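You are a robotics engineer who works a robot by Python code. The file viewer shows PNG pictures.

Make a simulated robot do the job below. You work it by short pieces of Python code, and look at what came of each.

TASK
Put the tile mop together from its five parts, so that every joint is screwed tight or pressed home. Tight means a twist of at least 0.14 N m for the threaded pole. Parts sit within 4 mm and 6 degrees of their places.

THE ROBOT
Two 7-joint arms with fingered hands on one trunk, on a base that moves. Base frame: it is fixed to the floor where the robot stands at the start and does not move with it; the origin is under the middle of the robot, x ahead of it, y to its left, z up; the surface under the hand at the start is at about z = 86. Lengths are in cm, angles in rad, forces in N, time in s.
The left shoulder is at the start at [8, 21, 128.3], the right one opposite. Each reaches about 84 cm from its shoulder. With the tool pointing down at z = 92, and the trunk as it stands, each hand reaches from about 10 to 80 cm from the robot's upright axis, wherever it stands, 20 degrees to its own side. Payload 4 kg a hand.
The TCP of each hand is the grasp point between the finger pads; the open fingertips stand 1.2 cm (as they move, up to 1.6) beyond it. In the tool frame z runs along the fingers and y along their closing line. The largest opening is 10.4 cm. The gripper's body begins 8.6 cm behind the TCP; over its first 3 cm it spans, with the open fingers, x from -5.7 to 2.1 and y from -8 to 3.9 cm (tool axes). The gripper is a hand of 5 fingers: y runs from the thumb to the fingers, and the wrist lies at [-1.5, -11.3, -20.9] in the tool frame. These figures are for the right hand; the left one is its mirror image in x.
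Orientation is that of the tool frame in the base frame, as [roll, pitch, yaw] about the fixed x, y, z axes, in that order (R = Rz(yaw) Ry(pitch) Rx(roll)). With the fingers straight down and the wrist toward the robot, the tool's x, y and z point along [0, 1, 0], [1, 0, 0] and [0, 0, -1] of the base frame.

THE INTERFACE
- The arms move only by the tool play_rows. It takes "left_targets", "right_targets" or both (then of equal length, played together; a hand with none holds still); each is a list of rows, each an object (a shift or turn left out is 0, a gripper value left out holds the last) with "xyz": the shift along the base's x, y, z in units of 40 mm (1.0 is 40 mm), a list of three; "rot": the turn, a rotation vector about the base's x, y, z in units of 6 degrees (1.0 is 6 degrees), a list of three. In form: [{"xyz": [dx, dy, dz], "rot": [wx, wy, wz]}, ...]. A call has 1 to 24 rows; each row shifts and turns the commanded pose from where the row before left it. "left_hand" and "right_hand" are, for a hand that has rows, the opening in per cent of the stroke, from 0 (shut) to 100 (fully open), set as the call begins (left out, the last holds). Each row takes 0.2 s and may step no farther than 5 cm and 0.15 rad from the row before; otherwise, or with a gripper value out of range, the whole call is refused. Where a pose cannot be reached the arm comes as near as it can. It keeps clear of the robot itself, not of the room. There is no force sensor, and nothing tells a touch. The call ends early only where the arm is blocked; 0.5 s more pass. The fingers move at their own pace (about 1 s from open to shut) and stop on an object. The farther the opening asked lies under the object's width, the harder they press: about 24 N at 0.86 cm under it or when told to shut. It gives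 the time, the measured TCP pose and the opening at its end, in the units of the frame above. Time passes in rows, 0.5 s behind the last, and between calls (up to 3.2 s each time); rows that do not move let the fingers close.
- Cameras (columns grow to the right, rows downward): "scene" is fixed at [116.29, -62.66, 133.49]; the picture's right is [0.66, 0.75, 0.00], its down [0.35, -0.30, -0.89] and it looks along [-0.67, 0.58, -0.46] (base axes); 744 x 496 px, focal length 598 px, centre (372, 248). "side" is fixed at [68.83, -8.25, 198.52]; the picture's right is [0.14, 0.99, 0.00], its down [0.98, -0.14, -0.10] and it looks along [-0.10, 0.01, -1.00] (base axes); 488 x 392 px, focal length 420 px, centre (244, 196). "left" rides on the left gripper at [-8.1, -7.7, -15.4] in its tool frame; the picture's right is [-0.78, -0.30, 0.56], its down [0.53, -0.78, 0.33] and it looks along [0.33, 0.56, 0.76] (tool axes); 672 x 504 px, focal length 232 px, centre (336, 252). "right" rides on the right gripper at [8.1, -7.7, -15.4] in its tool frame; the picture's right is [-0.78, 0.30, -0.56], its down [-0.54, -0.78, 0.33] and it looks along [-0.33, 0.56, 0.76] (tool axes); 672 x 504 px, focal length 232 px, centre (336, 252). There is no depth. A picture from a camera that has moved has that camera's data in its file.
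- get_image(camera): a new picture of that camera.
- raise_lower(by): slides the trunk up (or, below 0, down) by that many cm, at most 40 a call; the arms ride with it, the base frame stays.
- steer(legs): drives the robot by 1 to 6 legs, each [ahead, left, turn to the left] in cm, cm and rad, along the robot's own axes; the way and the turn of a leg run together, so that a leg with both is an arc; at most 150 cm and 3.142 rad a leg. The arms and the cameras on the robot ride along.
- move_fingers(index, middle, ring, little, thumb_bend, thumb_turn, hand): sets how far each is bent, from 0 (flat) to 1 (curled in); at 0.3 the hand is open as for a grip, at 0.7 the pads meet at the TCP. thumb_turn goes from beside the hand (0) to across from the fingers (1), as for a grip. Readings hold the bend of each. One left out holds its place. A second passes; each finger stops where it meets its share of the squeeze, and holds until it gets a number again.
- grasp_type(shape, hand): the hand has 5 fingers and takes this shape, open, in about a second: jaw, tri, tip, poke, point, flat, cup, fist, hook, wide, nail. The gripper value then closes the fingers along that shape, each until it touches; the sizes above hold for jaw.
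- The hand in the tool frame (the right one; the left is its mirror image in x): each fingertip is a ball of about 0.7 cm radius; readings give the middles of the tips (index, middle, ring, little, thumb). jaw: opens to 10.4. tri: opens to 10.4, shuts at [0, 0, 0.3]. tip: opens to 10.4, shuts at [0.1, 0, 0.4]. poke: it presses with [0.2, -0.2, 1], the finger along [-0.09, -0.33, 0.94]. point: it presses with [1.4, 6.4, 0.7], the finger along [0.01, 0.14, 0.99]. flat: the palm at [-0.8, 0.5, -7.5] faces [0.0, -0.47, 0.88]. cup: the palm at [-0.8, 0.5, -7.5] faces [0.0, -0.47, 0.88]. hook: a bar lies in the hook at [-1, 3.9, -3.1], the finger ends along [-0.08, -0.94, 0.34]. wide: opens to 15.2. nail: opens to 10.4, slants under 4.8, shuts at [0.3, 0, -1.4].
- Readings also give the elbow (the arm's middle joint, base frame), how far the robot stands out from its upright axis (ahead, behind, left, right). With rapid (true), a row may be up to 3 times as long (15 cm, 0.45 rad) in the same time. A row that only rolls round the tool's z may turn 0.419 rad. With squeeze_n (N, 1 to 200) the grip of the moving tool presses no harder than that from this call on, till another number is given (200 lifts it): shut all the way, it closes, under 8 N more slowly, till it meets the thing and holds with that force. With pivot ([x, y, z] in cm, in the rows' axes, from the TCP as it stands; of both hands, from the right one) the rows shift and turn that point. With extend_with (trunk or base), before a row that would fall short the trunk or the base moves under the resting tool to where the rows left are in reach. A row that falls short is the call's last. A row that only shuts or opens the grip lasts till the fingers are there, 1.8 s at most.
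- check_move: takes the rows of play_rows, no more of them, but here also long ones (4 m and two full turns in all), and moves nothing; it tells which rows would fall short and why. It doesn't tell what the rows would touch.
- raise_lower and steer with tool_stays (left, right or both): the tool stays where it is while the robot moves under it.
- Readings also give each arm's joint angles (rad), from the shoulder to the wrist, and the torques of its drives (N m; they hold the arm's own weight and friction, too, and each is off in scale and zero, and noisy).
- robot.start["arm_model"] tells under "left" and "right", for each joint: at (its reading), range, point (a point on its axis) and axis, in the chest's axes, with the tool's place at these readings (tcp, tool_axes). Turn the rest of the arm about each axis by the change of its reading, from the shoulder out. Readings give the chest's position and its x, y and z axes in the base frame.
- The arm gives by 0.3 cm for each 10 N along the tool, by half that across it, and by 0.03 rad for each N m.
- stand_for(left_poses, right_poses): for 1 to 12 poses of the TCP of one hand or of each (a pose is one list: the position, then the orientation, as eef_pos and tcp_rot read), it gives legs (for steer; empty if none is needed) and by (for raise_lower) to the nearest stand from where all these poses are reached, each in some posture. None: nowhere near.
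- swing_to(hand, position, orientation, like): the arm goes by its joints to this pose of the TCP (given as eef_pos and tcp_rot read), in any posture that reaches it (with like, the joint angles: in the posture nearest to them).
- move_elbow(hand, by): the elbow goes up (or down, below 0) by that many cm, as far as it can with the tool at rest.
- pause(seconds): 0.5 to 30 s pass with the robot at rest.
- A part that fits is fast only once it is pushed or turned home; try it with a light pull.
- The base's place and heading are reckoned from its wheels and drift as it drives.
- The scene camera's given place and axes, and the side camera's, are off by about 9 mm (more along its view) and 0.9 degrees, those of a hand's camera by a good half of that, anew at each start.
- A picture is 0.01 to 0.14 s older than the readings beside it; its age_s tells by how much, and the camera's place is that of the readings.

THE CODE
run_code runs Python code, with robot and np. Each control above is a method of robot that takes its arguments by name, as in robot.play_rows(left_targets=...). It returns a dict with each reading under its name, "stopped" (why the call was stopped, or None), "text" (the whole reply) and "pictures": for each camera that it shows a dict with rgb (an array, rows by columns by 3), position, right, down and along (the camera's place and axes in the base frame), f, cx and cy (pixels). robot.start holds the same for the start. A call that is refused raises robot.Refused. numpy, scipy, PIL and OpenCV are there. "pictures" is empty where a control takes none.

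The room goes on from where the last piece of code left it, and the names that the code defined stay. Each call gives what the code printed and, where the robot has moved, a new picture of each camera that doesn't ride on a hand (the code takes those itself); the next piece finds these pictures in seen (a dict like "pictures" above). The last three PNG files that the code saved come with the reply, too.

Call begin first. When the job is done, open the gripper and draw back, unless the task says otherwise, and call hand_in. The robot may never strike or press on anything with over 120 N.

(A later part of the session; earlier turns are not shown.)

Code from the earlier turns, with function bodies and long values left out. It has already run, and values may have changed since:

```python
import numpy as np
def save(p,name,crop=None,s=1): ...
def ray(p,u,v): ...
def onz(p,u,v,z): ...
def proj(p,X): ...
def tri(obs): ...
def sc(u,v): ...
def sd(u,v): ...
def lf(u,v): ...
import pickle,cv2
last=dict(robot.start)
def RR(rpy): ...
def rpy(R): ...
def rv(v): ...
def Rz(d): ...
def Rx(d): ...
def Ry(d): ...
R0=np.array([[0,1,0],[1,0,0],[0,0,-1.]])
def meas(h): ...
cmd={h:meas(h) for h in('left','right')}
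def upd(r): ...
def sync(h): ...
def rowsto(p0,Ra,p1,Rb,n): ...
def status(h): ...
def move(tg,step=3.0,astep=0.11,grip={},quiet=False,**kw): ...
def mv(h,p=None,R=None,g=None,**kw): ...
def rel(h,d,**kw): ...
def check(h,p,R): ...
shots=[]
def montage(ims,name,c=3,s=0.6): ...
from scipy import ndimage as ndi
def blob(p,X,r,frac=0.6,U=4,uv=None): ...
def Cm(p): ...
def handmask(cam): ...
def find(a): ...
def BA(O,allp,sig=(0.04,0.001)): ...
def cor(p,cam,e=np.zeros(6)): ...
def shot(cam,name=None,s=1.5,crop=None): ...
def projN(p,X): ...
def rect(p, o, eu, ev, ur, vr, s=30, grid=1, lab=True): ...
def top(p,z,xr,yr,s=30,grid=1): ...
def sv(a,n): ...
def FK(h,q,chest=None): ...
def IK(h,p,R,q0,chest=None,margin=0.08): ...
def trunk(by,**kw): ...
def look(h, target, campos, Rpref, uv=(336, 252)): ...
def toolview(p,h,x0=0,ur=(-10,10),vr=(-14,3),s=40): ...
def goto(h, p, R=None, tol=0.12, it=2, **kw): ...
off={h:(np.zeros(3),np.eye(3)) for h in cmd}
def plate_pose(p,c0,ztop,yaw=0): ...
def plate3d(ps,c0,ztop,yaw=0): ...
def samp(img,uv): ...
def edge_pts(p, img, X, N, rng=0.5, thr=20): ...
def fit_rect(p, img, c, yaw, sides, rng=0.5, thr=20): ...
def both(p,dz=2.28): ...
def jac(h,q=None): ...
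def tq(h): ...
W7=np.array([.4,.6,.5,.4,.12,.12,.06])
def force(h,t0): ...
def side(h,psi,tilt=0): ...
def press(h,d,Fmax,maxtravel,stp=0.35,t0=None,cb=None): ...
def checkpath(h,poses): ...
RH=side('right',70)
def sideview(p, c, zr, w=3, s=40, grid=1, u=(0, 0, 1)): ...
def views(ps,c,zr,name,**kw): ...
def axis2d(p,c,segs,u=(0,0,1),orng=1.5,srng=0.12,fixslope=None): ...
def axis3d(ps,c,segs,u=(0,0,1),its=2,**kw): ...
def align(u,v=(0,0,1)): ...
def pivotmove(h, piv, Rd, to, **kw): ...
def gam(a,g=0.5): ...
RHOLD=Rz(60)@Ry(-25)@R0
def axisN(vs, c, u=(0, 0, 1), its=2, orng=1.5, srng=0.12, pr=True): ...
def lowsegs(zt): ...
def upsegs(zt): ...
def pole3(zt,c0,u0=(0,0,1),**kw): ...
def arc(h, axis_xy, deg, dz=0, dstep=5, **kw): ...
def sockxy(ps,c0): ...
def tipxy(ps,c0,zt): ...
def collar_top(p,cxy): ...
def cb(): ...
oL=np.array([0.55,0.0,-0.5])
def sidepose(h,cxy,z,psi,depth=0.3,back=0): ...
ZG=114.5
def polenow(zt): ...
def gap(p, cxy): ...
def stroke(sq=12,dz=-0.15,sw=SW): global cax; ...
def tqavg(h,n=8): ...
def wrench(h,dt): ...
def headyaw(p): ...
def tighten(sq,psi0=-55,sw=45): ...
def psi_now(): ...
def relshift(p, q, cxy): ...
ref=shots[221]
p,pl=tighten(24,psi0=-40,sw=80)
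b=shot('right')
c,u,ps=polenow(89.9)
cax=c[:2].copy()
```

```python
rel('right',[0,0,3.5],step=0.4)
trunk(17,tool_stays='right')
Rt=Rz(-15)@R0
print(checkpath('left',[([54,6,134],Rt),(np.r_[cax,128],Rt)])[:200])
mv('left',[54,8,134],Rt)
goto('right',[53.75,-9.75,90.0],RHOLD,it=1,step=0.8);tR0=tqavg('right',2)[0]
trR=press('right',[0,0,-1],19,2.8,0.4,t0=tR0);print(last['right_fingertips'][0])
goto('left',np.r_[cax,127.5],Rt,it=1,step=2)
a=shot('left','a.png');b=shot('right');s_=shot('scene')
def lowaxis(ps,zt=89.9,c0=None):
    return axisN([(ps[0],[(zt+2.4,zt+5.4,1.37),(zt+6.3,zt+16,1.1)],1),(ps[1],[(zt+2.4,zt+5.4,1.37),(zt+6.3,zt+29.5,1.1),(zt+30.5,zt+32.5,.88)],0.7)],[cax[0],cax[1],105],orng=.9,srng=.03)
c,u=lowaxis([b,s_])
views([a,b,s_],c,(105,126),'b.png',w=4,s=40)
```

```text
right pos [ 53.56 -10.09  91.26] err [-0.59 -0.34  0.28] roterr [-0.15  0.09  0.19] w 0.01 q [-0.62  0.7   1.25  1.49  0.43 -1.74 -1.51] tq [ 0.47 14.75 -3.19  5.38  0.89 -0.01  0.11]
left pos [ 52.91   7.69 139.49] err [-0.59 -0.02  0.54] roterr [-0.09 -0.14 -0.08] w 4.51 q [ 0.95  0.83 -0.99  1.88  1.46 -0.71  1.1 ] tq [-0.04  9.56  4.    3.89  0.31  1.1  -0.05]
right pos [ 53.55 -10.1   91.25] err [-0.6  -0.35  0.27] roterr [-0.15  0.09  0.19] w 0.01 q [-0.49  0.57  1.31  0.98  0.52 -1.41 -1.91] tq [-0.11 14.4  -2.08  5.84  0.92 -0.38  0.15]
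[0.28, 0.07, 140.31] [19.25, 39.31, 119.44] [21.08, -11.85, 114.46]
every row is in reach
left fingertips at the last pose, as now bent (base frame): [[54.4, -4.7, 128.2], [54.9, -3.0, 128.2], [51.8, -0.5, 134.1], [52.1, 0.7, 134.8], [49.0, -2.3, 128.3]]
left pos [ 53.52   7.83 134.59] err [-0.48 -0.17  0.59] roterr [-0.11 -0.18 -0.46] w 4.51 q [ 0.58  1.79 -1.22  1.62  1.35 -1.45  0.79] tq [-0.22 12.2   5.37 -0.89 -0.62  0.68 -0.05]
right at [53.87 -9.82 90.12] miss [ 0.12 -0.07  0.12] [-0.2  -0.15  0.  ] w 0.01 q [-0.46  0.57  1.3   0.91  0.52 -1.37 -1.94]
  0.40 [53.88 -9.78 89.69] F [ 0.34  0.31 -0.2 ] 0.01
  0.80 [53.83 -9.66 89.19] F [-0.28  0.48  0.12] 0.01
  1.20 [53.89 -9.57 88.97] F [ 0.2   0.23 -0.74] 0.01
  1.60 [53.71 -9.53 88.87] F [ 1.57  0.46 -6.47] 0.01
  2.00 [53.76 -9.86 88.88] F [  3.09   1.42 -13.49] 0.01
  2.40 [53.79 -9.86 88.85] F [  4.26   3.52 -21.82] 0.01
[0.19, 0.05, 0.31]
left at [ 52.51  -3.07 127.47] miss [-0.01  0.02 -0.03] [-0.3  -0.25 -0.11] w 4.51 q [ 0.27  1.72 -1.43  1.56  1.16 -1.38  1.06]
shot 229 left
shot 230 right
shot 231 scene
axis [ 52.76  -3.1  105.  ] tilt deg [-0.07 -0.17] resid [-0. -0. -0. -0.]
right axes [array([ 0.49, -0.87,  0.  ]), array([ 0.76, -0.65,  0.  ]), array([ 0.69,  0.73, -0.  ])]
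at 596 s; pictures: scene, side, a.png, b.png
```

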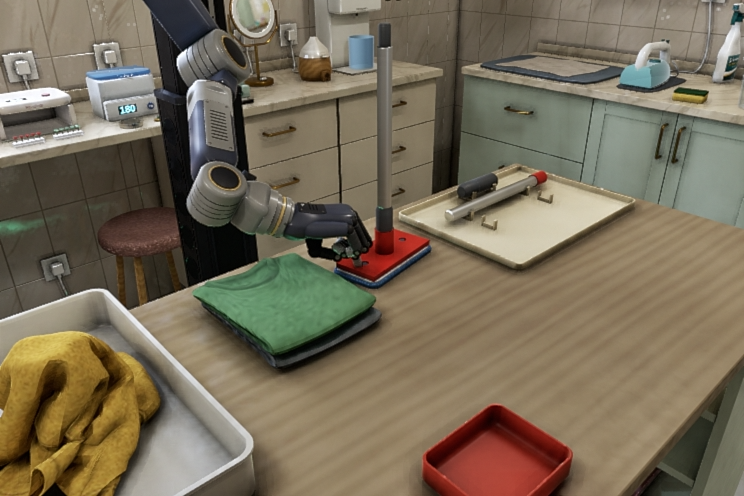

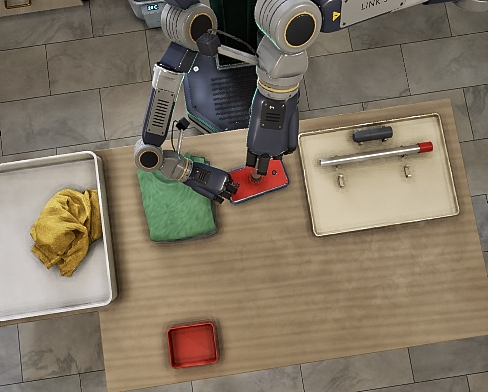

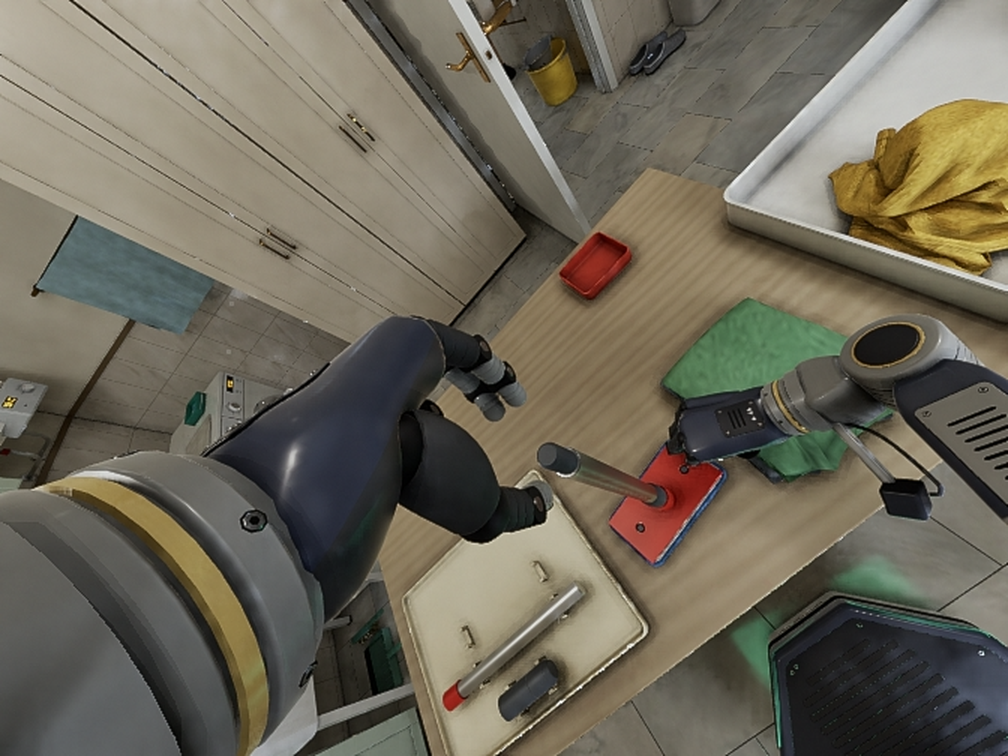

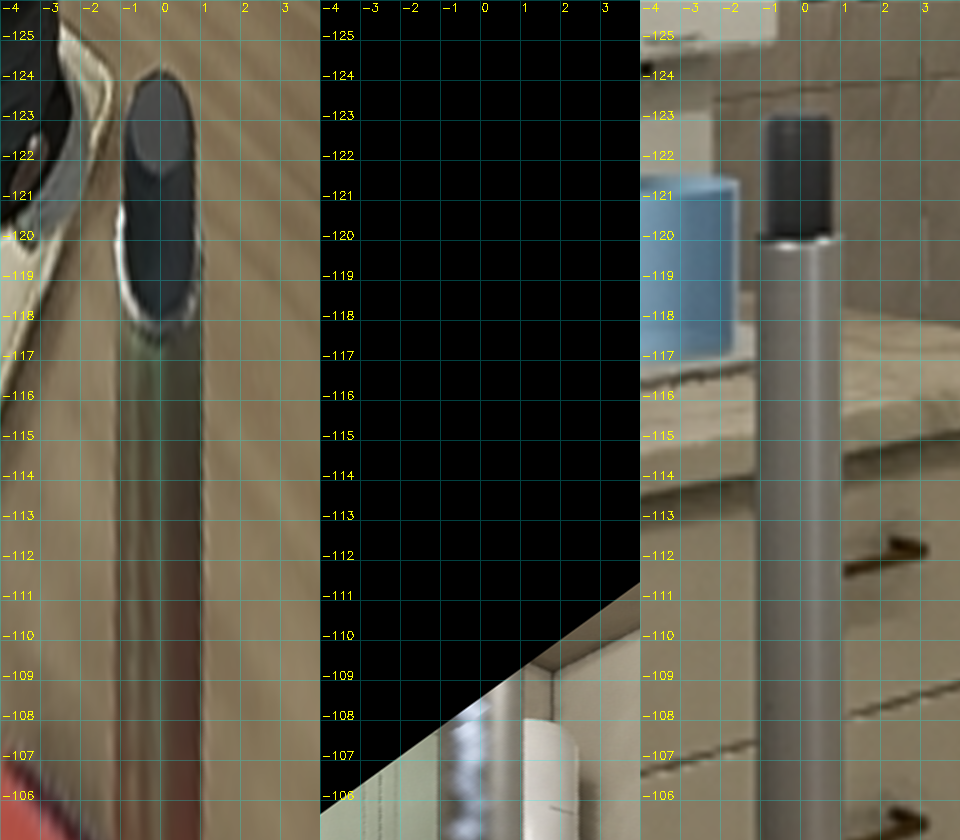

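```python
cax=np.array([52.68,-3.12])
goto('left',np.r_[cax+[0.1,0],123],Rt,it=0,step=1)
goto('left',np.r_[cax+[0.1,0],119.2],Rt,it=1,step=0.7)
oT=cmd['left'][0]-meas('left')[0]
def steps(n,d):
    out=[]
    for i in range(n):
        arc('left',cax,d,dstep=2,o=oT);out.append((tq('left'),np.array(last['left_joint angles']),last['left_grip_width']))
    return out
arc('left',cax,6,o=oT);arc('left',cax,-6,o=oT)
base=steps(8,-4);arc('left',cax,38,o=oT);arc('left',cax,-6,o=oT);status('left')
ims=[shot('left')['rgb'][200:400,272:492]];r0=shot('right')
mv('left',g=0,squeeze_n=5,quiet=True);mv('left',g=0,squeeze_n=18,quiet=True);status('left');print(last['left_fingertips'])
ims.append(shot('left')['rgb'][200:400,272:492])
if last['left_grip_width']>0.7:
    load=[]
    for i in range(8):
        load+=steps(1,-4);x,sx=wrench('left',load[-1][0]-base[i][0]);print(i,load[-1][0]-base[i][0],'wrench',x,'w',load[-1][2])
        if load[-1][2]<0.5: break
    print(sx,last['left_fingertips'])
ims.append(shot('left')['rgb'][200:400,272:492]);r1=shot('right','b.png',4,(200,130,440,360));print(relshift(r1,r0,cax))
montage(ims,'a.png',3,2.2)
```

```text
left at [ 52.8   -3.05 122.99] miss [ 0.02  0.07 -0.01] [-0.33 -0.36 -0.11] w 4.51 q [ 0.27  1.64 -1.51  1.58  1.06 -1.31  1.11]
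left at [ 52.73  -3.11 119.08] miss [-0.05  0.01 -0.12] [-0.02  0.16 -0.06] w 4.51 q [ 0.27  1.57 -1.58  1.58  0.98 -1.26  1.15]
left pos [ 52.76  -3.18 118.86] err [-0.65 -0.04  0.43] roterr [-0.21 -0.24 -0.36] w 4.51 q [ 0.27  1.56 -1.58  1.58  0.98 -1.26  1.15] tq [-0.59 12.5   5.3   0.5  -0.77  0.36  0.05]
shot 232 left
shot 233 right
left pos [ 52.74  -3.16 118.84] err [-0.67 -0.02  0.41] roterr [-0.24 -0.35 -0.36] w 1.31 q [ 0.27  1.56 -1.58  1.58  0.98 -1.26  1.16] tq [ 0.68 12.73  5.2   0.17 -0.72  0.07 -0.04]
[[-0.86, 0.97, 0.4], [0.94, 1.48, 0.4], [2.52, -0.61, -6.43], [3.73, -0.64, -6.93], [-0.03, -1.5, 0.1]]
shot 234 left
0 [ 0.47  0.02 -0.15 -0.12 -0.11 -0.12 -0.11] wrench [ 0.14  1.3  -0.16 -0.11 -0.05 -0.14] w 1.23
1 [ 0.25  2.08  0.95 -0.24 -0.38 -0.11 -0.1 ] wrench [0.42 0.19 4.64 0.42 0.19 0.06] w 1.1
2 [-0.69  1.31  0.94  0.13 -0.38  0.04 -0.04] wrench [-0.21 -2.15  3.15  0.68 -0.14  0.32] w 1.04
3 [ 0.14  2.1   2.03  0.01 -0.42  0.36 -0.09] wrench [ 0.18  0.45  5.96  0.11  0.05 -0.11] w 1.09
4 [ 1.03  1.45  0.98 -1.02 -0.64 -0.09 -0.16] wrench [ 2.66  1.09  3.21  0.25  0.24 -0.1 ] w 1.0
5 [ 0.47  1.27  1.03  0.1  -0.53  0.1  -0.09] wrench [-1.19  1.33  2.88  0.   -0.57  0.16] w 1.0
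6 [-0.32  1.21  1.36 -0.03 -0.19  0.3  -0.03] wrench [ 0.65 -1.12  3.65  0.34  0.1   0.02] w 1.05
7 [ 0.    1.23  1.59 -0.47 -0.18  0.32 -0.13] wrench [ 2.57 -0.72  4.12  0.33  0.52 -0.3 ] w 1.04
[1.78 1.42 1.38 0.35 0.42 0.19] [[-0.83, 0.4, 0.34], [1.08, 1.65, 0.39], [2.45, -0.52, -6.57], [3.72, -0.48, -7.0], [-0.03, -1.18, 0.19]]
shot 235 left
shot 236 right
[-0.17 -0.08  0.19]
at 622 s; pictures: scene, side, b.png, a.png
```

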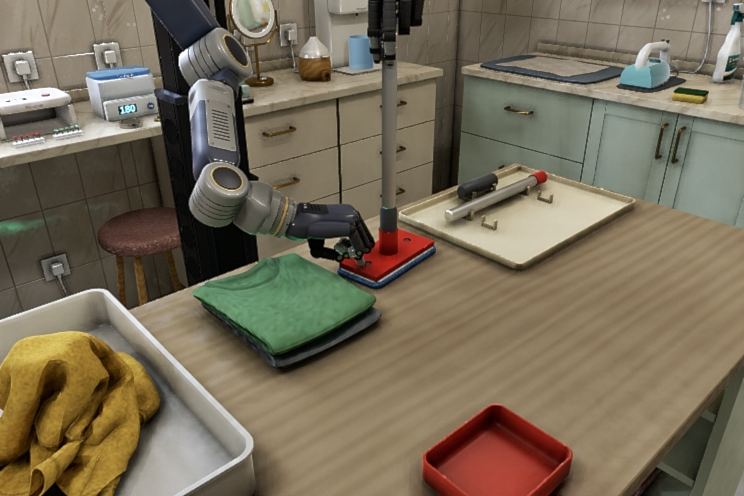

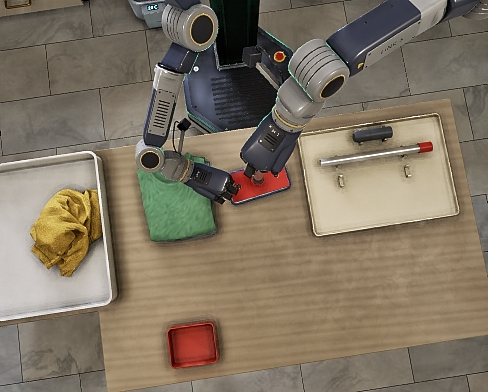

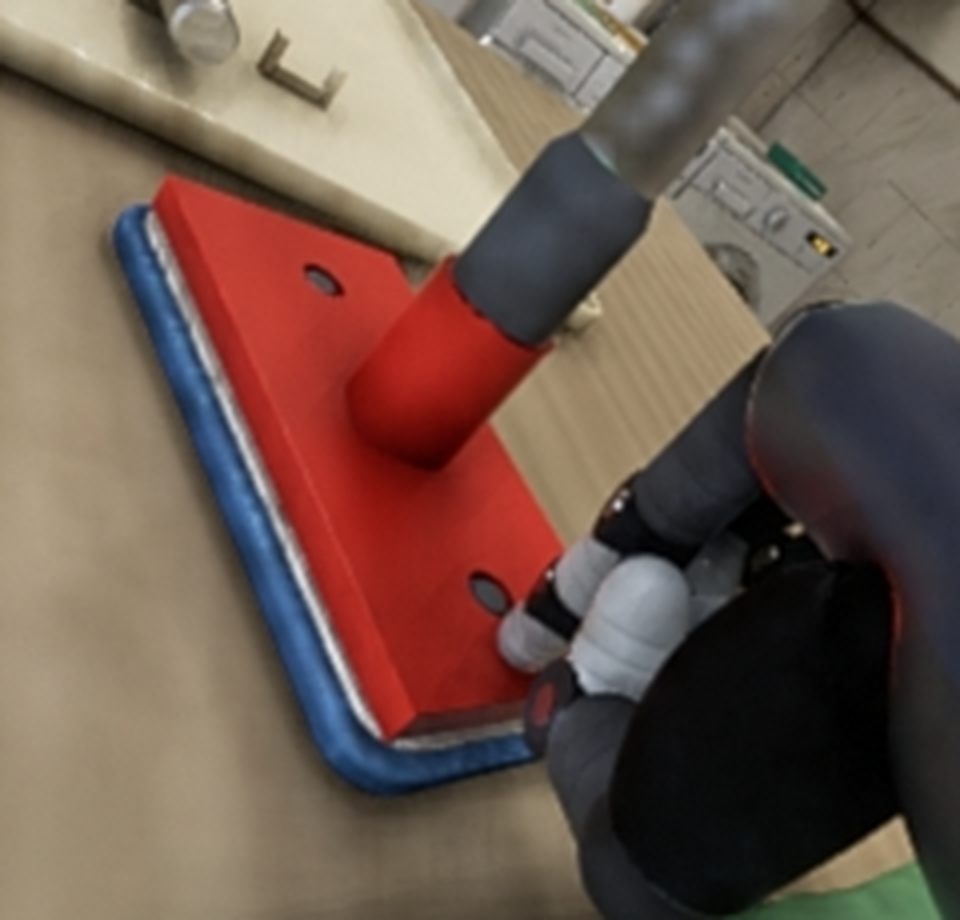

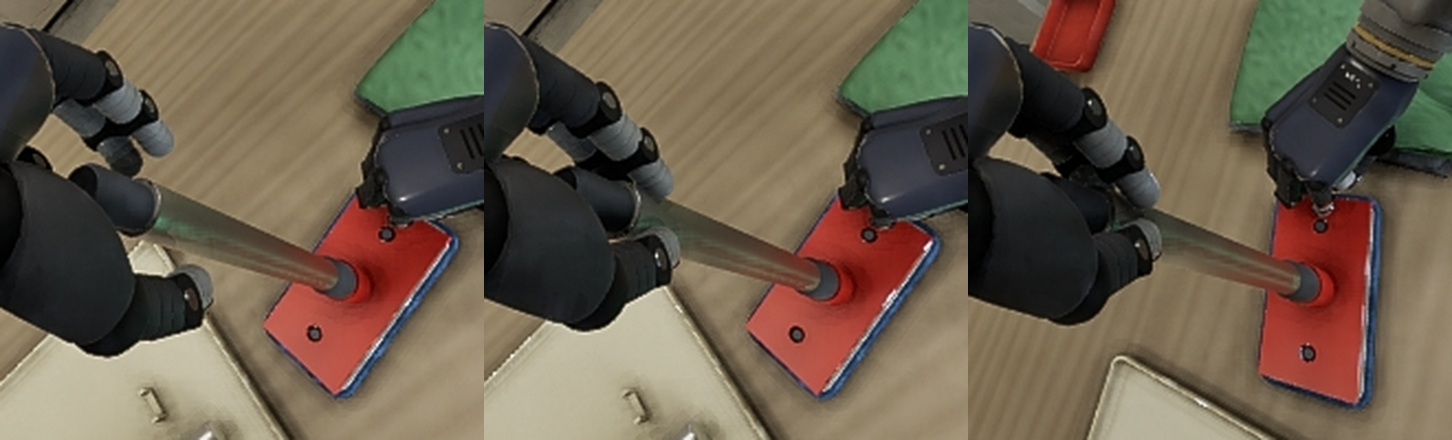

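```python
mv('left',g=45,quiet=True);upd(robot.pause(seconds=0.5))
rel('left',[0,0,9],step=1.5,quiet=True)
mv('left',[55,12,130],None,quiet=True)
oL=np.array([0.58,0.03,-0.47])
c,u=lowaxis([shot('right'),shot('scene')]);cax=c[:2]+u[:2]*9
pp_,RR_=sidepose('left',cax,ZG,-80,back=10)
print(checkpath('left',[([55,12,124],RR_),(pp_,RR_),sidepose('left',cax,ZG,-80),sidepose('left',cax,ZG,-105),sidepose('left',cax,ZG,-125)])[:200])
mv('left',[55,12,124],RR_);mv('left',pp_,RR_);print(last['left_elbow'])
mv('left',*sidepose('left',cax,ZG,-80,depth=0.0),step=1.5)
c,u,ps=polenow(89.9);mp,mR=meas('left');print('pole in tool',mR.T@(c-mp));status('right');print(force('right',tR0))
save(ps[0],'a.png',(240,180,480,400),4)
```

```text
shot 237 right
shot 238 scene
axis [ 53.25  -2.73 105.  ] tilt deg [ 0.01 -0.25] resid [ 0.  0. -0. -0.]
every row is in reach
left fingertips at the last pose, as now bent (base frame): [[55.5, -4.4, 115.6], [55.5, -4.4, 113.8], [55.8, 2.5, 112.1], [56.1, 3.1, 111.0], [50.5, -0.7, 114.6]]
left pos [ 54.22  12.22 124.82] err [-0.78  0.22  0.82] roterr [-0.15 -0.48  0.13] w 4.73 q [ 1.25  0.58 -1.33  1.68  1.82 -0.61  0.38] tq [-0.1   6.28  2.71  5.62  0.77  0.41 -0.05]
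left pos [ 51.27   7.39 114.65] err [-0.78 -0.01  0.62] roterr [-0.16 -0.42  0.07] w 4.73 q [ 1.49  0.21 -1.51  1.57  1.78 -0.72 -0.  ] tq [-0.47  2.54  1.43  7.23  0.72  0.13 -0.03]
[6.5, 27.33, 110.86]
left pos [ 53.08  -2.75 114.62] err [-0.76 -0.01  0.59] roterr [-0.06 -0.39 -0.04] w 4.73 q [ 0.93  0.26 -1.34  1.51  1.84 -0.35 -0.02] tq [ 0.38  3.93  1.03  7.47  0.34  0.01 -0.01]
shot 239 left
shot 240 right
shot 241 scene
axis [ 53.33  -2.75 114.5 ] tilt deg [ 0.2 -0.2] resid [ 0.04  0.02 -0.01  0.02  0.01  0.08]
pole in tool [0.12 0.24 0.04]
right pos [53.87 -9.65 88.68] err [-0.56 -0.23  1.19] roterr [ 0.62 -0.37  0.37] w 0.01 q [-0.4   0.58  1.29  0.81  0.51 -1.34 -2.  ] tq [ 0.33  3.21 -0.64  1.99 -1.75  0.98 -0.31]
[ -0.73   0.03 -17.31]
at 635 s; pictures: scene, side, a.png
```

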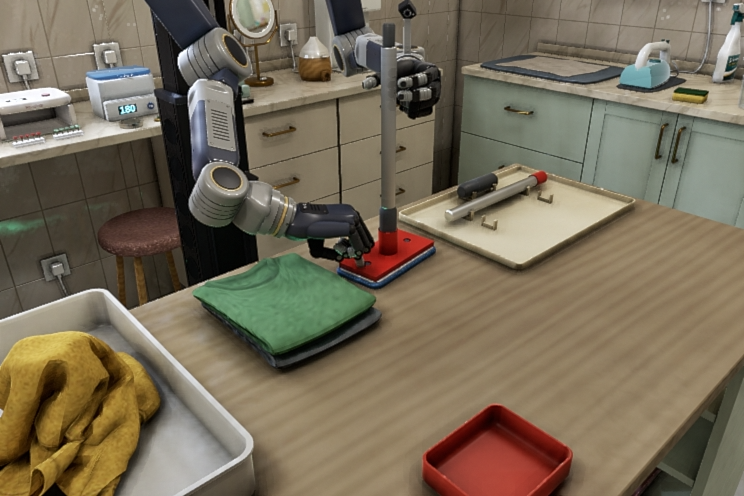

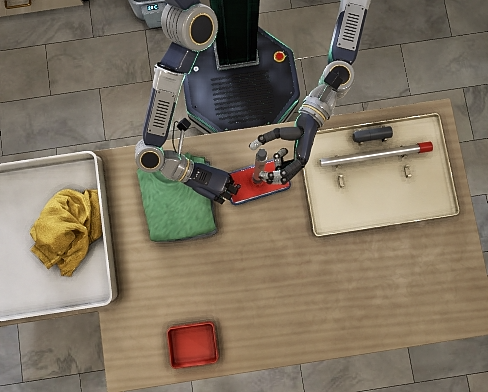

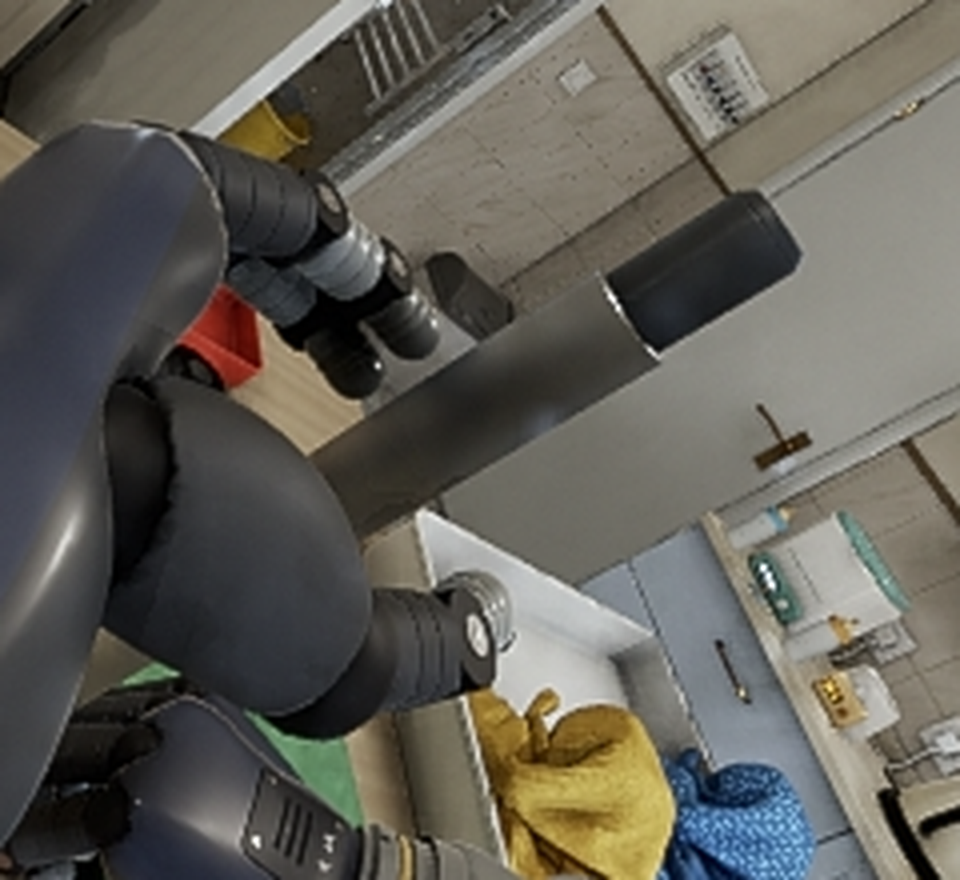

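```python
oL=np.array([0.77,0.0,-0.6]);cax=np.array([53.31,-2.75])
mv('left',*sidepose('left',cax,ZG,-80,depth=-0.2))
r0=shot('right')
mv('left',g=0,squeeze_n=5,quiet=True);mv('left',g=0,squeeze_n=24,quiet=True);upd(robot.pause(seconds=1))
print(last['left_grip_width'],np.array(last['left_fingertips'])[[0,1,4]].ravel())
for i in range(5):
    arc('left',cax,-8,dstep=2,dz=-0.03,o=oL);print(last['left_grip_width'],np.array(last['left_fingertips'])[[0,1,4]].ravel(),tq('left'))
    if last['left_grip_width']<1.0: break
a,sa=tqavg('left');r1=shot('right');shot('left','a.png',4,(240,180,480,400))
mv('left',g=42,quiet=True);upd(robot.pause(seconds=0.5))
b,sb=tqavg('left');print(a,b,'wrench',wrench('left',a-b)[0]);r2=shot('right')
print(relshift(r1,r0,cax),relshift(r2,r0,cax),plate_pose(r0,cax,88.1,6),plate_pose(r2,cax,88.1,6))
```

```text
left pos [ 53.39  -2.88 114.61] err [-0.72  0.07  0.71] roterr [-0.1  -0.26 -0.1 ] w 4.73 q [ 0.89  0.27 -1.31  1.49  1.86 -0.35 -0.04] tq [ 0.56  4.2   1.06  7.51  0.32  0.   -0.01]
shot 242 right
0.89 [-0.73  0.96  0.45  0.64  0.98  0.31  0.02 -1.2   0.21]
0.67 [-0.99  0.84  0.42  0.73  0.58  0.2  -0.19 -0.99  0.09] [4.05 7.47 5.08 7.11 0.85 0.74 0.01]
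shot 243 right
shot 244 left
[ 3.44  7.84  5.18  6.85  0.87  0.65 -0.03] [-0.03  6.18  2.11  6.92  0.6  -0.07 -0.06] wrench [-1.05  8.43  1.74  0.1  -0.04 -0.06]
shot 245 right
[ 0.03  0.04 -0.05] [-0.03  0.   -0.02] {'h1': array([53.87, -7.86, 88.1 ]), 'h2': array([52.48,  2.47, 88.1 ])} {'h1': array([53.87, -7.74, 88.1 ]), 'h2': array([52.43,  2.56, 88.1 ])}
at 651 s; pictures: scene, side, a.png
```

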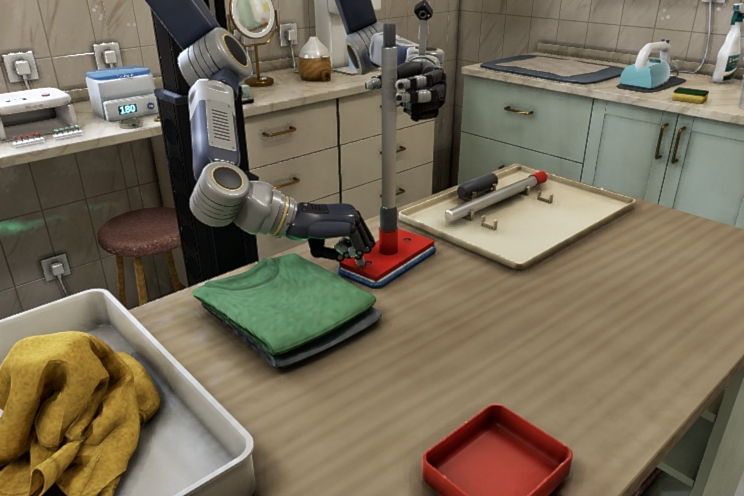

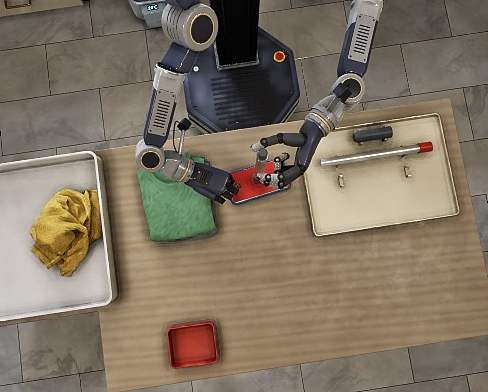

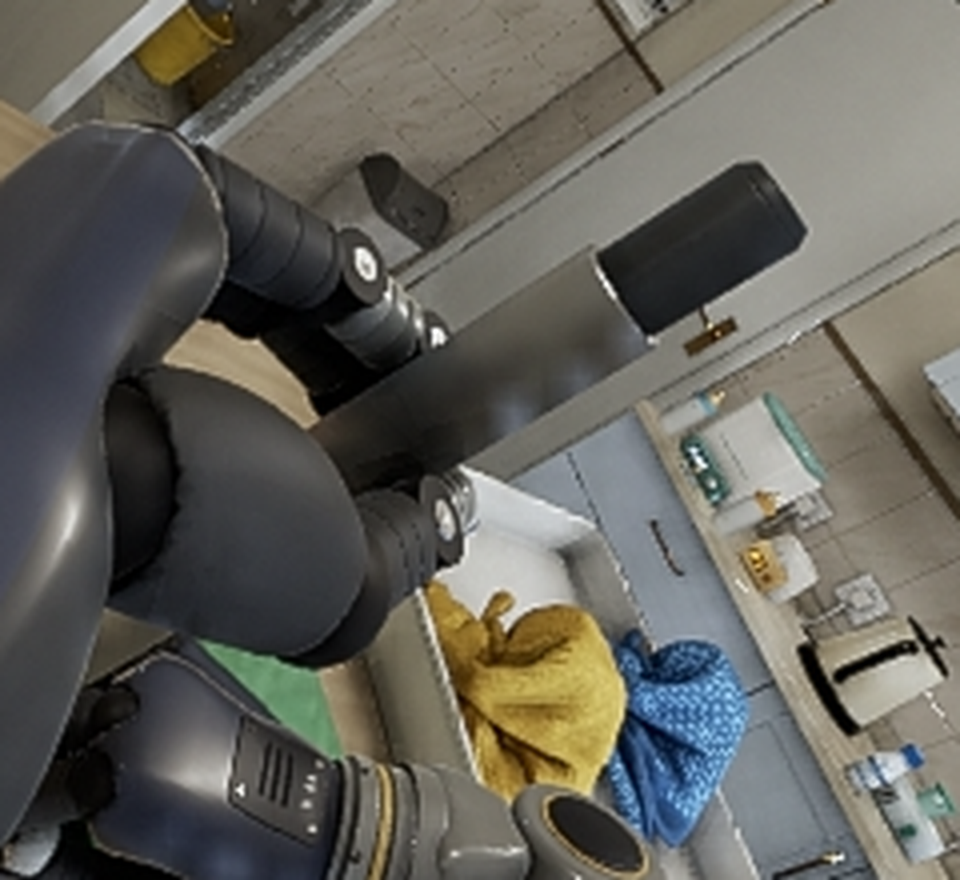

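```python
arc('left',cax,-10,o=oL)
c,u,ps=polenow(89.9);cax=c[:2].copy()
mv('left',*sidepose('left',cax,ZG,psi_now(),depth=0.25));t0=tqavg('left',3)[0]
mv('left',g=0,squeeze_n=5,quiet=True);mv('left',g=0,squeeze_n=12,quiet=True);upd(robot.pause(seconds=1))
print(last['left_grip_width'],np.array(last['left_fingertips'])[[0,1,4]].ravel(),force('left',t0))
def cb(): print('      ',np.array(last['left_fingertips'])[[0,1,4]].ravel())
tr=press('left',[0,0,-1],26,3.0,0.3,t0=t0,cb=cb)
F_=force('left',t0);rel('left',[0,0,max(0,meas('left')[0][2]+oL[2]-cmd['left'][0][2])],step=0.3)
mv('left',g=45,quiet=True);upd(robot.pause(seconds=0.5))
```

```text
shot 246 left
shot 247 right
shot 248 scene
axis [ 53.22  -2.66 114.5 ] tilt deg [ 0.02 -0.27] resid [-0.01  0.01 -0.    0.   -0.    0.01]
left pos [ 53.26  -2.29 114.55] err [-0.77  0.12  0.65] roterr [-0.09 -0.32 -0.03] w 4.33 q [ 0.72  0.5  -1.17  1.27  2.13 -0.7  -0.14] tq [-0.24  8.68  2.67  6.3   0.83 -0.16 -0.06]
1.33 [-0.83  1.4   0.5   0.93  1.52  0.38  0.04 -1.78  0.33] [-1.38 -0.27 -0.93]
  0.30 [ 53.27  -2.28 114.52] F [-1.2  -0.01 -4.62] 1.33
       [-0.83  1.4   0.5   0.93  1.52  0.38  0.04 -1.78  0.33]
  0.60 [ 53.28  -2.31 114.43] F [-0.84 -0.92 -8.94] 1.33
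       [-0.83  1.4   0.5   0.93  1.52  0.38 -0.1  -1.69  0.37]
  0.90 [ 53.43  -2.4  114.17] F [ -0.97  -0.45 -12.09] 1.34
       [-0.97  1.44  0.54  0.93  1.52  0.38 -0.23 -1.71  0.29]
  1.20 [ 53.19  -2.23 113.93] F [ -2.72   1.33 -13.98] 1.34
       [-1.    1.52  0.56  0.93  1.52  0.38 -0.19 -1.7   0.27]
  1.50 [ 53.2   -2.28 113.63] F [-1.15  0.59 -9.78] 1.34
       [-1.    1.52  0.56  0.93  1.52  0.38  0.17 -1.66  0.35]
  1.80 [ 53.34  -2.2  113.49] F [ -2.22   0.68 -13.1 ] 1.34
       [-1.    1.52  0.56  0.93  1.52  0.38 -0.06 -1.57  0.32]
  2.10 [ 53.27  -2.38 112.86] F [-0.88  0.83 -9.03] 1.31
       [-0.95  1.32  0.51  0.95  1.46  0.41  0.13 -1.57  0.27]
  2.40 [ 53.28  -2.3  112.63] F [ -1.21   0.78 -12.24] 1.32
       [-0.95  1.32  0.51  0.95  1.46  0.41 -0.08 -1.53  0.35]
  2.70 [ 53.25  -2.26 112.49] F [ -2.16   1.13 -13.09] 1.32
       [-0.95  1.32  0.51  0.91  1.49  0.37 -0.08 -1.53  0.35]
  3.00 [ 53.21  -2.18 112.27] F [ -1.67   0.24 -13.17] 1.32
       [-0.95  1.32  0.51  0.94  1.4   0.4  -0.05 -1.64  0.31]
left pos [ 53.24  -2.35 112.35] err [-0.79  0.06  0.68] roterr [-0.26 -0.21  0.08] w 1.32 q [ 0.68  0.47 -1.12  1.21  2.15 -0.74 -0.21] tq [-0.25  7.33  1.47  6.74  0.51 -0.5  -0.18]
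at 667 s; pictures: scene, side
```

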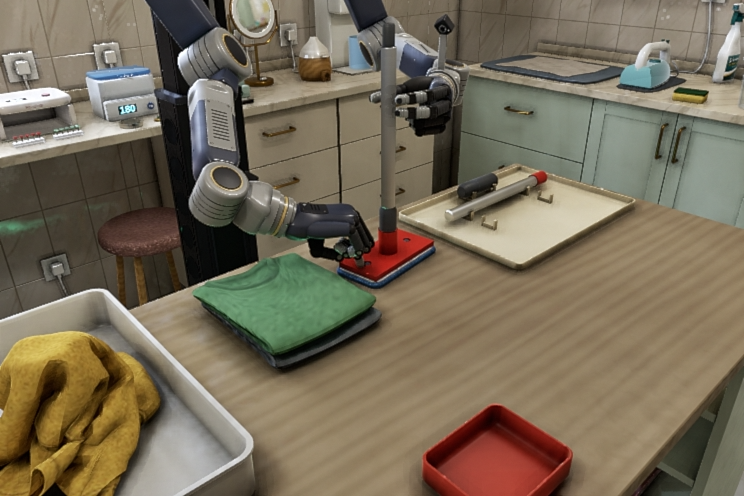

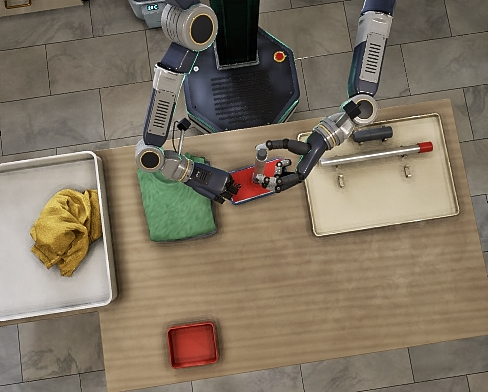

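```python
arc('left',cax,20,o=oL)
rel('left',-9*cmd['left'][1][:,2],step=1.5,quiet=True)
rel('right',[0,0,3.5],step=0.4,quiet=True)
mv('right',cmd['right'][0]+[0,-7,5],None,quiet=True)
off['left']=(oL.copy(),np.eye(3))
goto('left',[54,20,112],side('left',-70),it=0)
RP=Ry(15)@R0
goto('left',[52,29,103],RP,it=0)
upd(robot.grasp_type(shape='jaw',hand='left'))
print(checkpath('right',[([59,-20,108],RH),([59,-17,115],RH)])[:200])
goto('right',[59,-20,108],RH,it=0);goto('right',[59,-18,115],RH,it=0)
goto('left',[51.2,29,93],RP,it=1,g=32,step=2)
p=shot('left','a.png');sv(top(p,88.4,(42,56),(10,48),32),'b.png');print(last['left_fingertips'],last['left_elbow'],last['right_elbow'])
```

```text
left at [ 54.08  19.99 112.01] miss [ 0.08 -0.01  0.01] [-0.1  -0.02  0.21] w 4.54 q [ 1.38  0.21 -1.08  1.4   1.81 -0.89 -0.09]
left at [ 52.11  29.14 103.15] miss [0.11 0.14 0.15] [-0.23 -0.24 -0.22] w 4.54 q [ 1.04  1.   -1.46  1.48  0.85 -1.25  0.41]
every row is in reach
right fingertips at the last pose, as now bent (base frame): [[58.5, -17.1, 115.5], [56.4, -21.6, 114.4], [55.8, -22.3, 112.8], [55.5, -22.9, 111.6], [56.7, -21.1, 115.9]]
right at [ 58.97 -19.87 108.37] miss [-0.03  0.13  0.37] [ 0.47 -0.3  -0.18] w 0.01 q [-0.32  0.85  1.89  1.09  0.56 -1.62 -0.53]
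right at [ 59.08 -17.97 115.42] miss [0.08 0.03 0.42] [ 0.06 -0.09 -0.12] w 0.01 q [-0.47  0.98  1.9   1.36  0.53 -1.67 -0.39]
left at [51.27 29.06 93.04] miss [0.07 0.06 0.04] [ 0.29 -0.07 -0.22] w 3.45 q [ 1.04  0.85 -1.58  1.3   0.72 -1.02  0.39]
shot 249 left
[[-0.59, 2.4, 0.42], [1.09, 2.45, 0.41], [2.68, 2.5, 0.02], [4.11, 2.7, -1.14], [-0.02, -2.54, 0.26]] [17.84, 41.93, 120.52] [29.77, -7.74, 124.21]
at 688 s; pictures: scene, side, a.png, b.png
```

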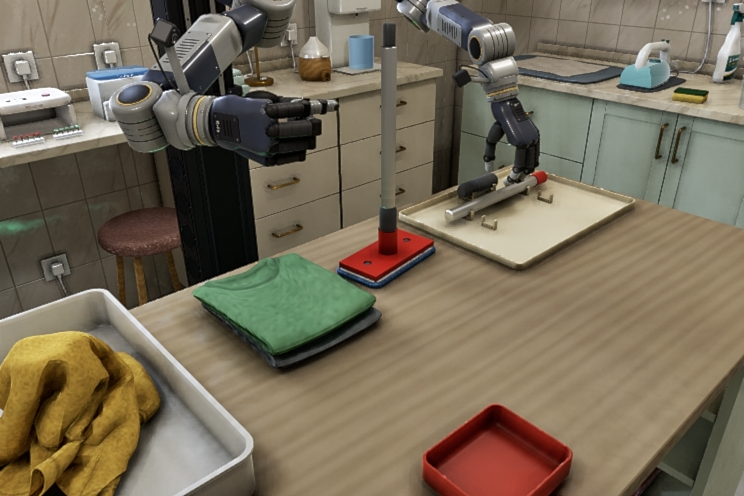

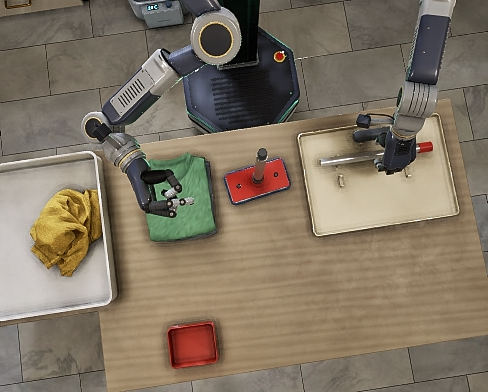

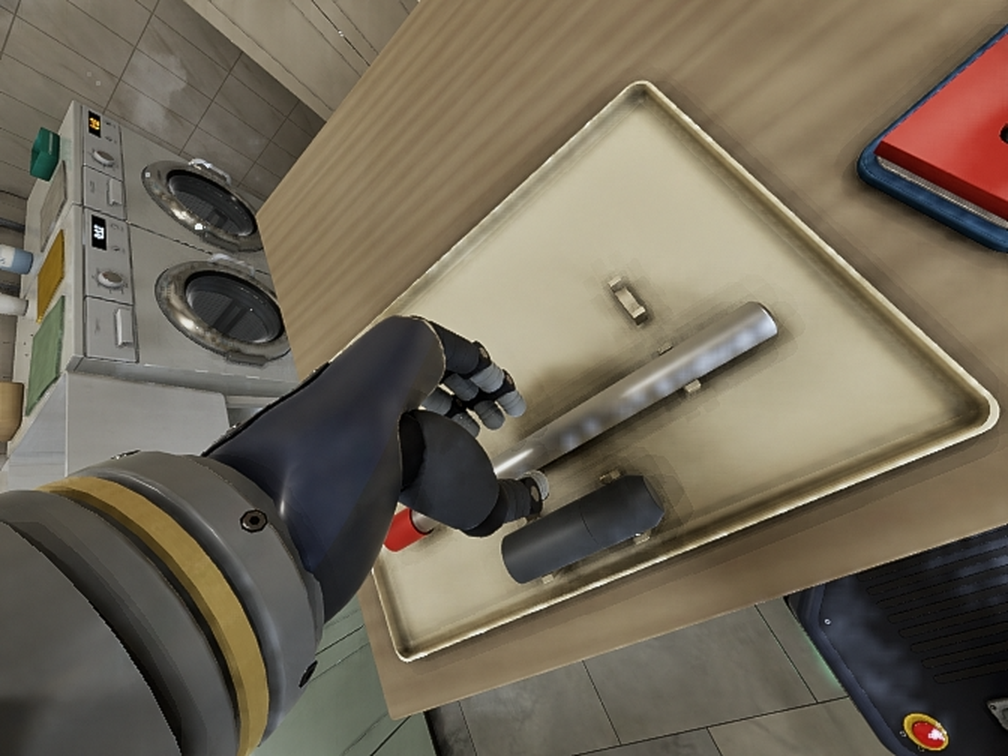

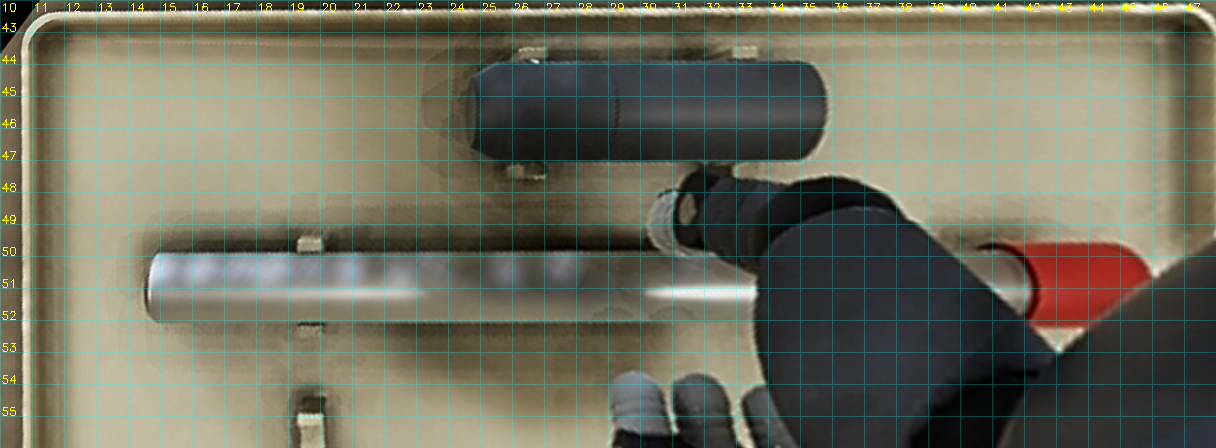

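```python
goto('left',[51.15,29,90.3],RP,it=0,step=0.8)
goto('left',[51.15,29,88.62],RP,it=0,step=0.5)
ims=[shot('left')['rgb'][130:420,260:640]]
mv('left',g=0,squeeze_n=6,quiet=True);print(last['left_fingertips'])
mv('left',g=0,squeeze_n=20,quiet=True);upd(robot.pause(seconds=0.5));print(last['left_fingertips'],last['left_grip_width'])
ims.append(shot('left')['rgb'][130:420,260:640])
if last['left_grip_width']>1.2:
    rel('left',[0,0,4],step=0.8);print(last['left_fingertips'])
    ims.append(shot('left')['rgb'][130:420,260:640]);upd(robot.pause(seconds=2));ims.append(shot('left')['rgb'][130:420,260:640]);print(last['left_fingertips'])
montage(ims,'a.png',2,1.8)
```

```text
left at [51.08 29.08 90.34] miss [-0.07  0.08  0.04] [ 0.29 -0.01 -0.22] w 3.45 q [ 1.02  0.81 -1.59  1.23  0.7  -0.96  0.36]
left at [51.13 29.11 88.71] miss [-0.02  0.11  0.09] [ 0.29 -0.01 -0.22] w 3.45 q [ 1.01  0.79 -1.59  1.18  0.69 -0.92  0.35]
shot 250 left
[[-0.57, 1.54, 0.44], [1.17, 1.57, 0.36], [2.8, 1.51, 0.1], [4.22, 1.19, -1.14], [0.01, -1.67, 0.24]]
[[-0.46, 1.44, 0.4], [1.06, 1.46, 0.35], [2.74, 1.43, 0.03], [4.32, 1.12, -1.25], [0.03, -1.61, 0.29]] 1.51
shot 251 left
left pos [51.17 29.15 92.59] err [-0.53  0.17  0.64] roterr [ 0.07 -0.55 -0.34] w 1.51 q [ 1.05  0.84 -1.58  1.3   0.71 -1.02  0.38] tq [-0.19 10.92  4.13  4.41 -0.12  0.55 -0.03]
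[[-0.46, 1.44, 0.4], [1.06, 1.46, 0.35], [2.62, 1.42, -0.13], [4.32, 1.12, -1.25], [-0.08, -1.57, 0.33]]
shot 252 left
shot 253 left
[[-0.62, 1.52, 0.46], [1.06, 1.46, 0.35], [2.67, 1.37, 0.02], [4.32, 1.12, -1.25], [0.02, -1.59, 0.31]]
at 696 s; pictures: scene, side, a.png
```

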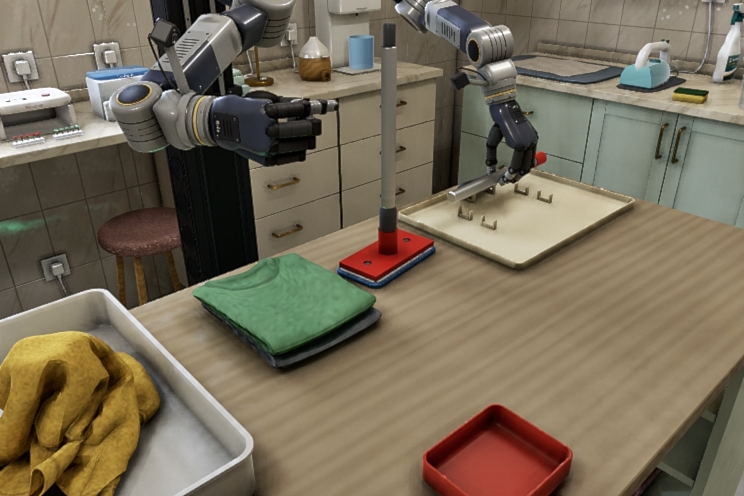

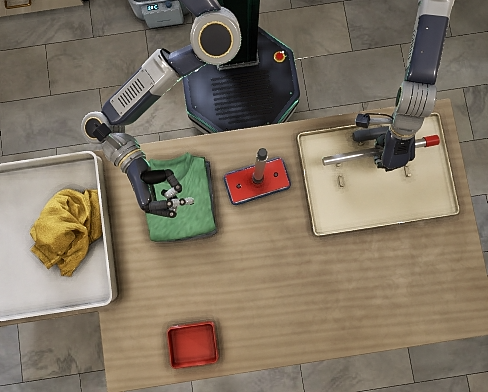

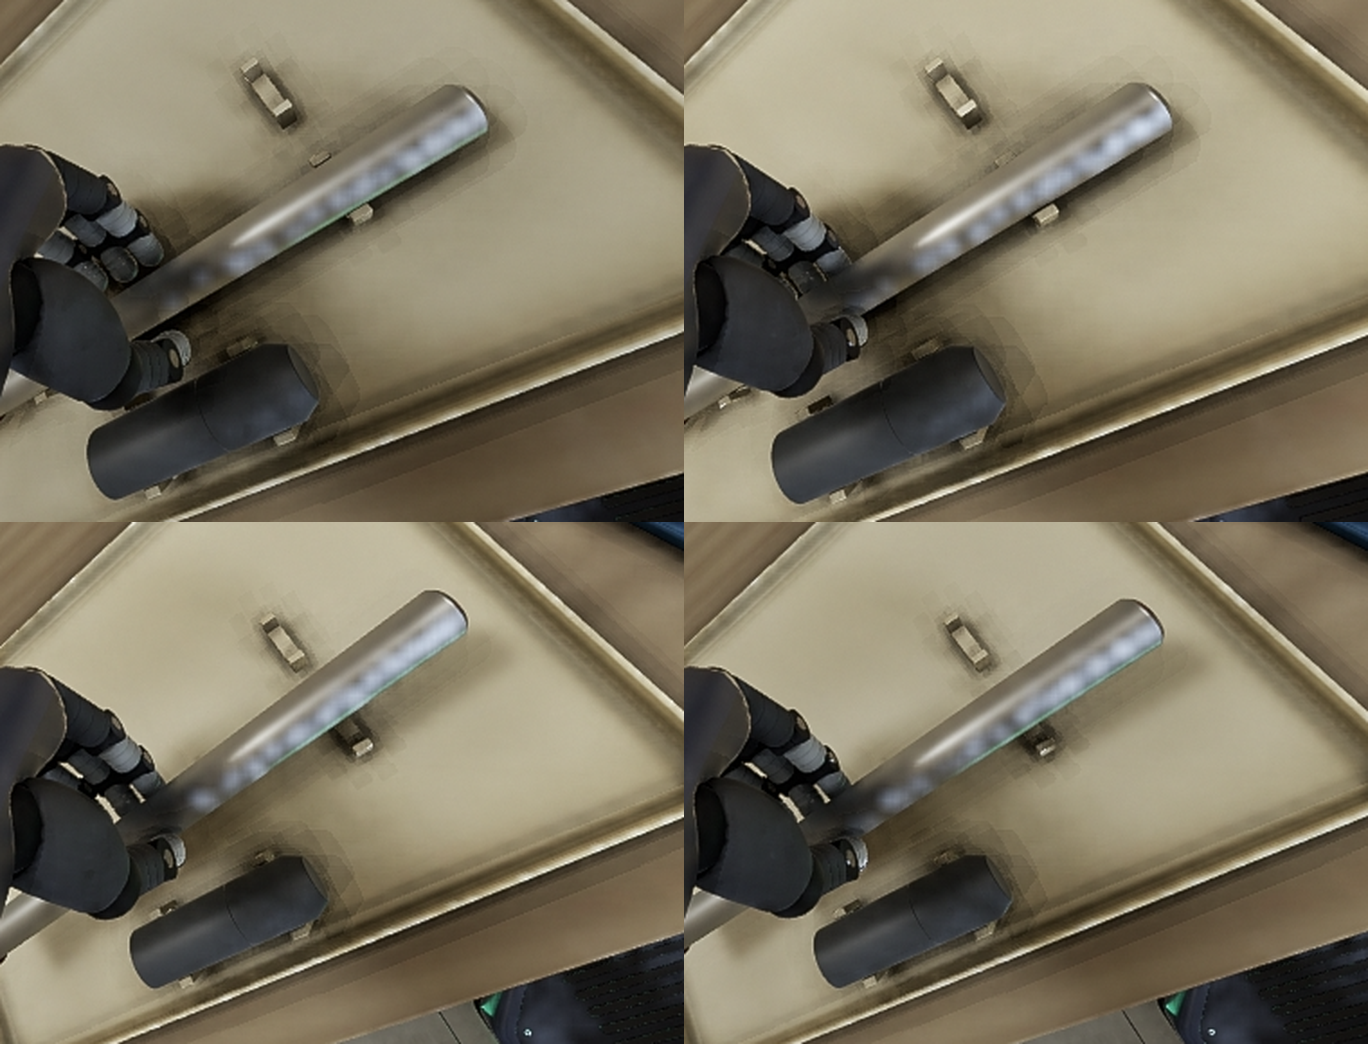

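```python
RU=side('left',-55)
print(checkpath('left',[([55,32,115],R0),([55,28,125],RU),([55,15,144],RU),([53.2,-2.7,143],RU),([53.2,-2.7,134],RU)])[:200])
goto('left',[55,32,115],R0,it=0,step=2.5)
goto('left',[55,28,125],RU,it=0,astep=0.08)
goto('left',[55,15,144],RU,it=0,step=2.5)
goto('left',[53.2,-2.7,143],RU,it=0,step=2);print(last['left_elbow'],last['left_fingertips'])
goto('right',[59,-19,121],RH,it=0)
a=shot('left','a.png');b=shot('right','c.png');s_=shot('scene')
views([a,b,s_],[53.2,-2.7,130],(112,160),'b.png',w=4,s=24)
```

```text
every row is in reach
left fingertips at the last pose, as now bent (base frame): [[54.1, -2.1, 135.3], [54.1, -2.1, 133.6], [53.8, -1.8, 132.0], [52.8, -1.0, 130.4], [51.5, -3.8, 134.7]]
left at [ 55.13  31.93 115.15] miss [ 0.13 -0.07  0.15] [ 0.06  0.21 -0.16] w 1.4 q [ 1.14  1.15 -1.32  1.66  0.9  -1.24  0.41]
left at [ 55.08  28.03 125.12] miss [0.08 0.03 0.12] [0.61 0.13 0.4 ] w 1.4 q [ 1.46  0.34 -1.04  1.77  1.44 -0.72  0.55]
left at [ 55.16  15.02 144.13] miss [0.16 0.02 0.13] [ 0.25 -0.22  0.4 ] w 1.41 q [ 0.85  0.79 -0.79  2.12  0.57 -0.95  1.81]
left at [ 53.22  -2.87 143.21] miss [ 0.02 -0.17  0.21] [ 0.25 -0.22  0.4 ] w 1.46 q [ 0.22  0.83 -0.9   2.08 -0.15 -1.21  2.24]
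[28.41, 27.24, 118.9] [[-0.62, 1.52, 0.46], [1.06, 1.46, 0.35], [2.68, 1.4, -0.01], [4.32, 1.12, -1.25], [0.02, -1.59, 0.31]]
right at [ 59.23 -18.93 121.22] miss [0.23 0.07 0.22] [ 0.17 -0.14 -0.12] w 0.01 q [-0.47  1.07  1.82  1.5   0.47 -1.73 -0.26]
shot 254 left
shot 255 right
shot 256 scene
right axes [array([-0.47, -0.88,  0.  ]), array([ 0.97, -0.24,  0.  ]), array([ 0.69,  0.72, -0.  ])]
at 710 s; pictures: scene, side, a.png, c.png, b.png
```

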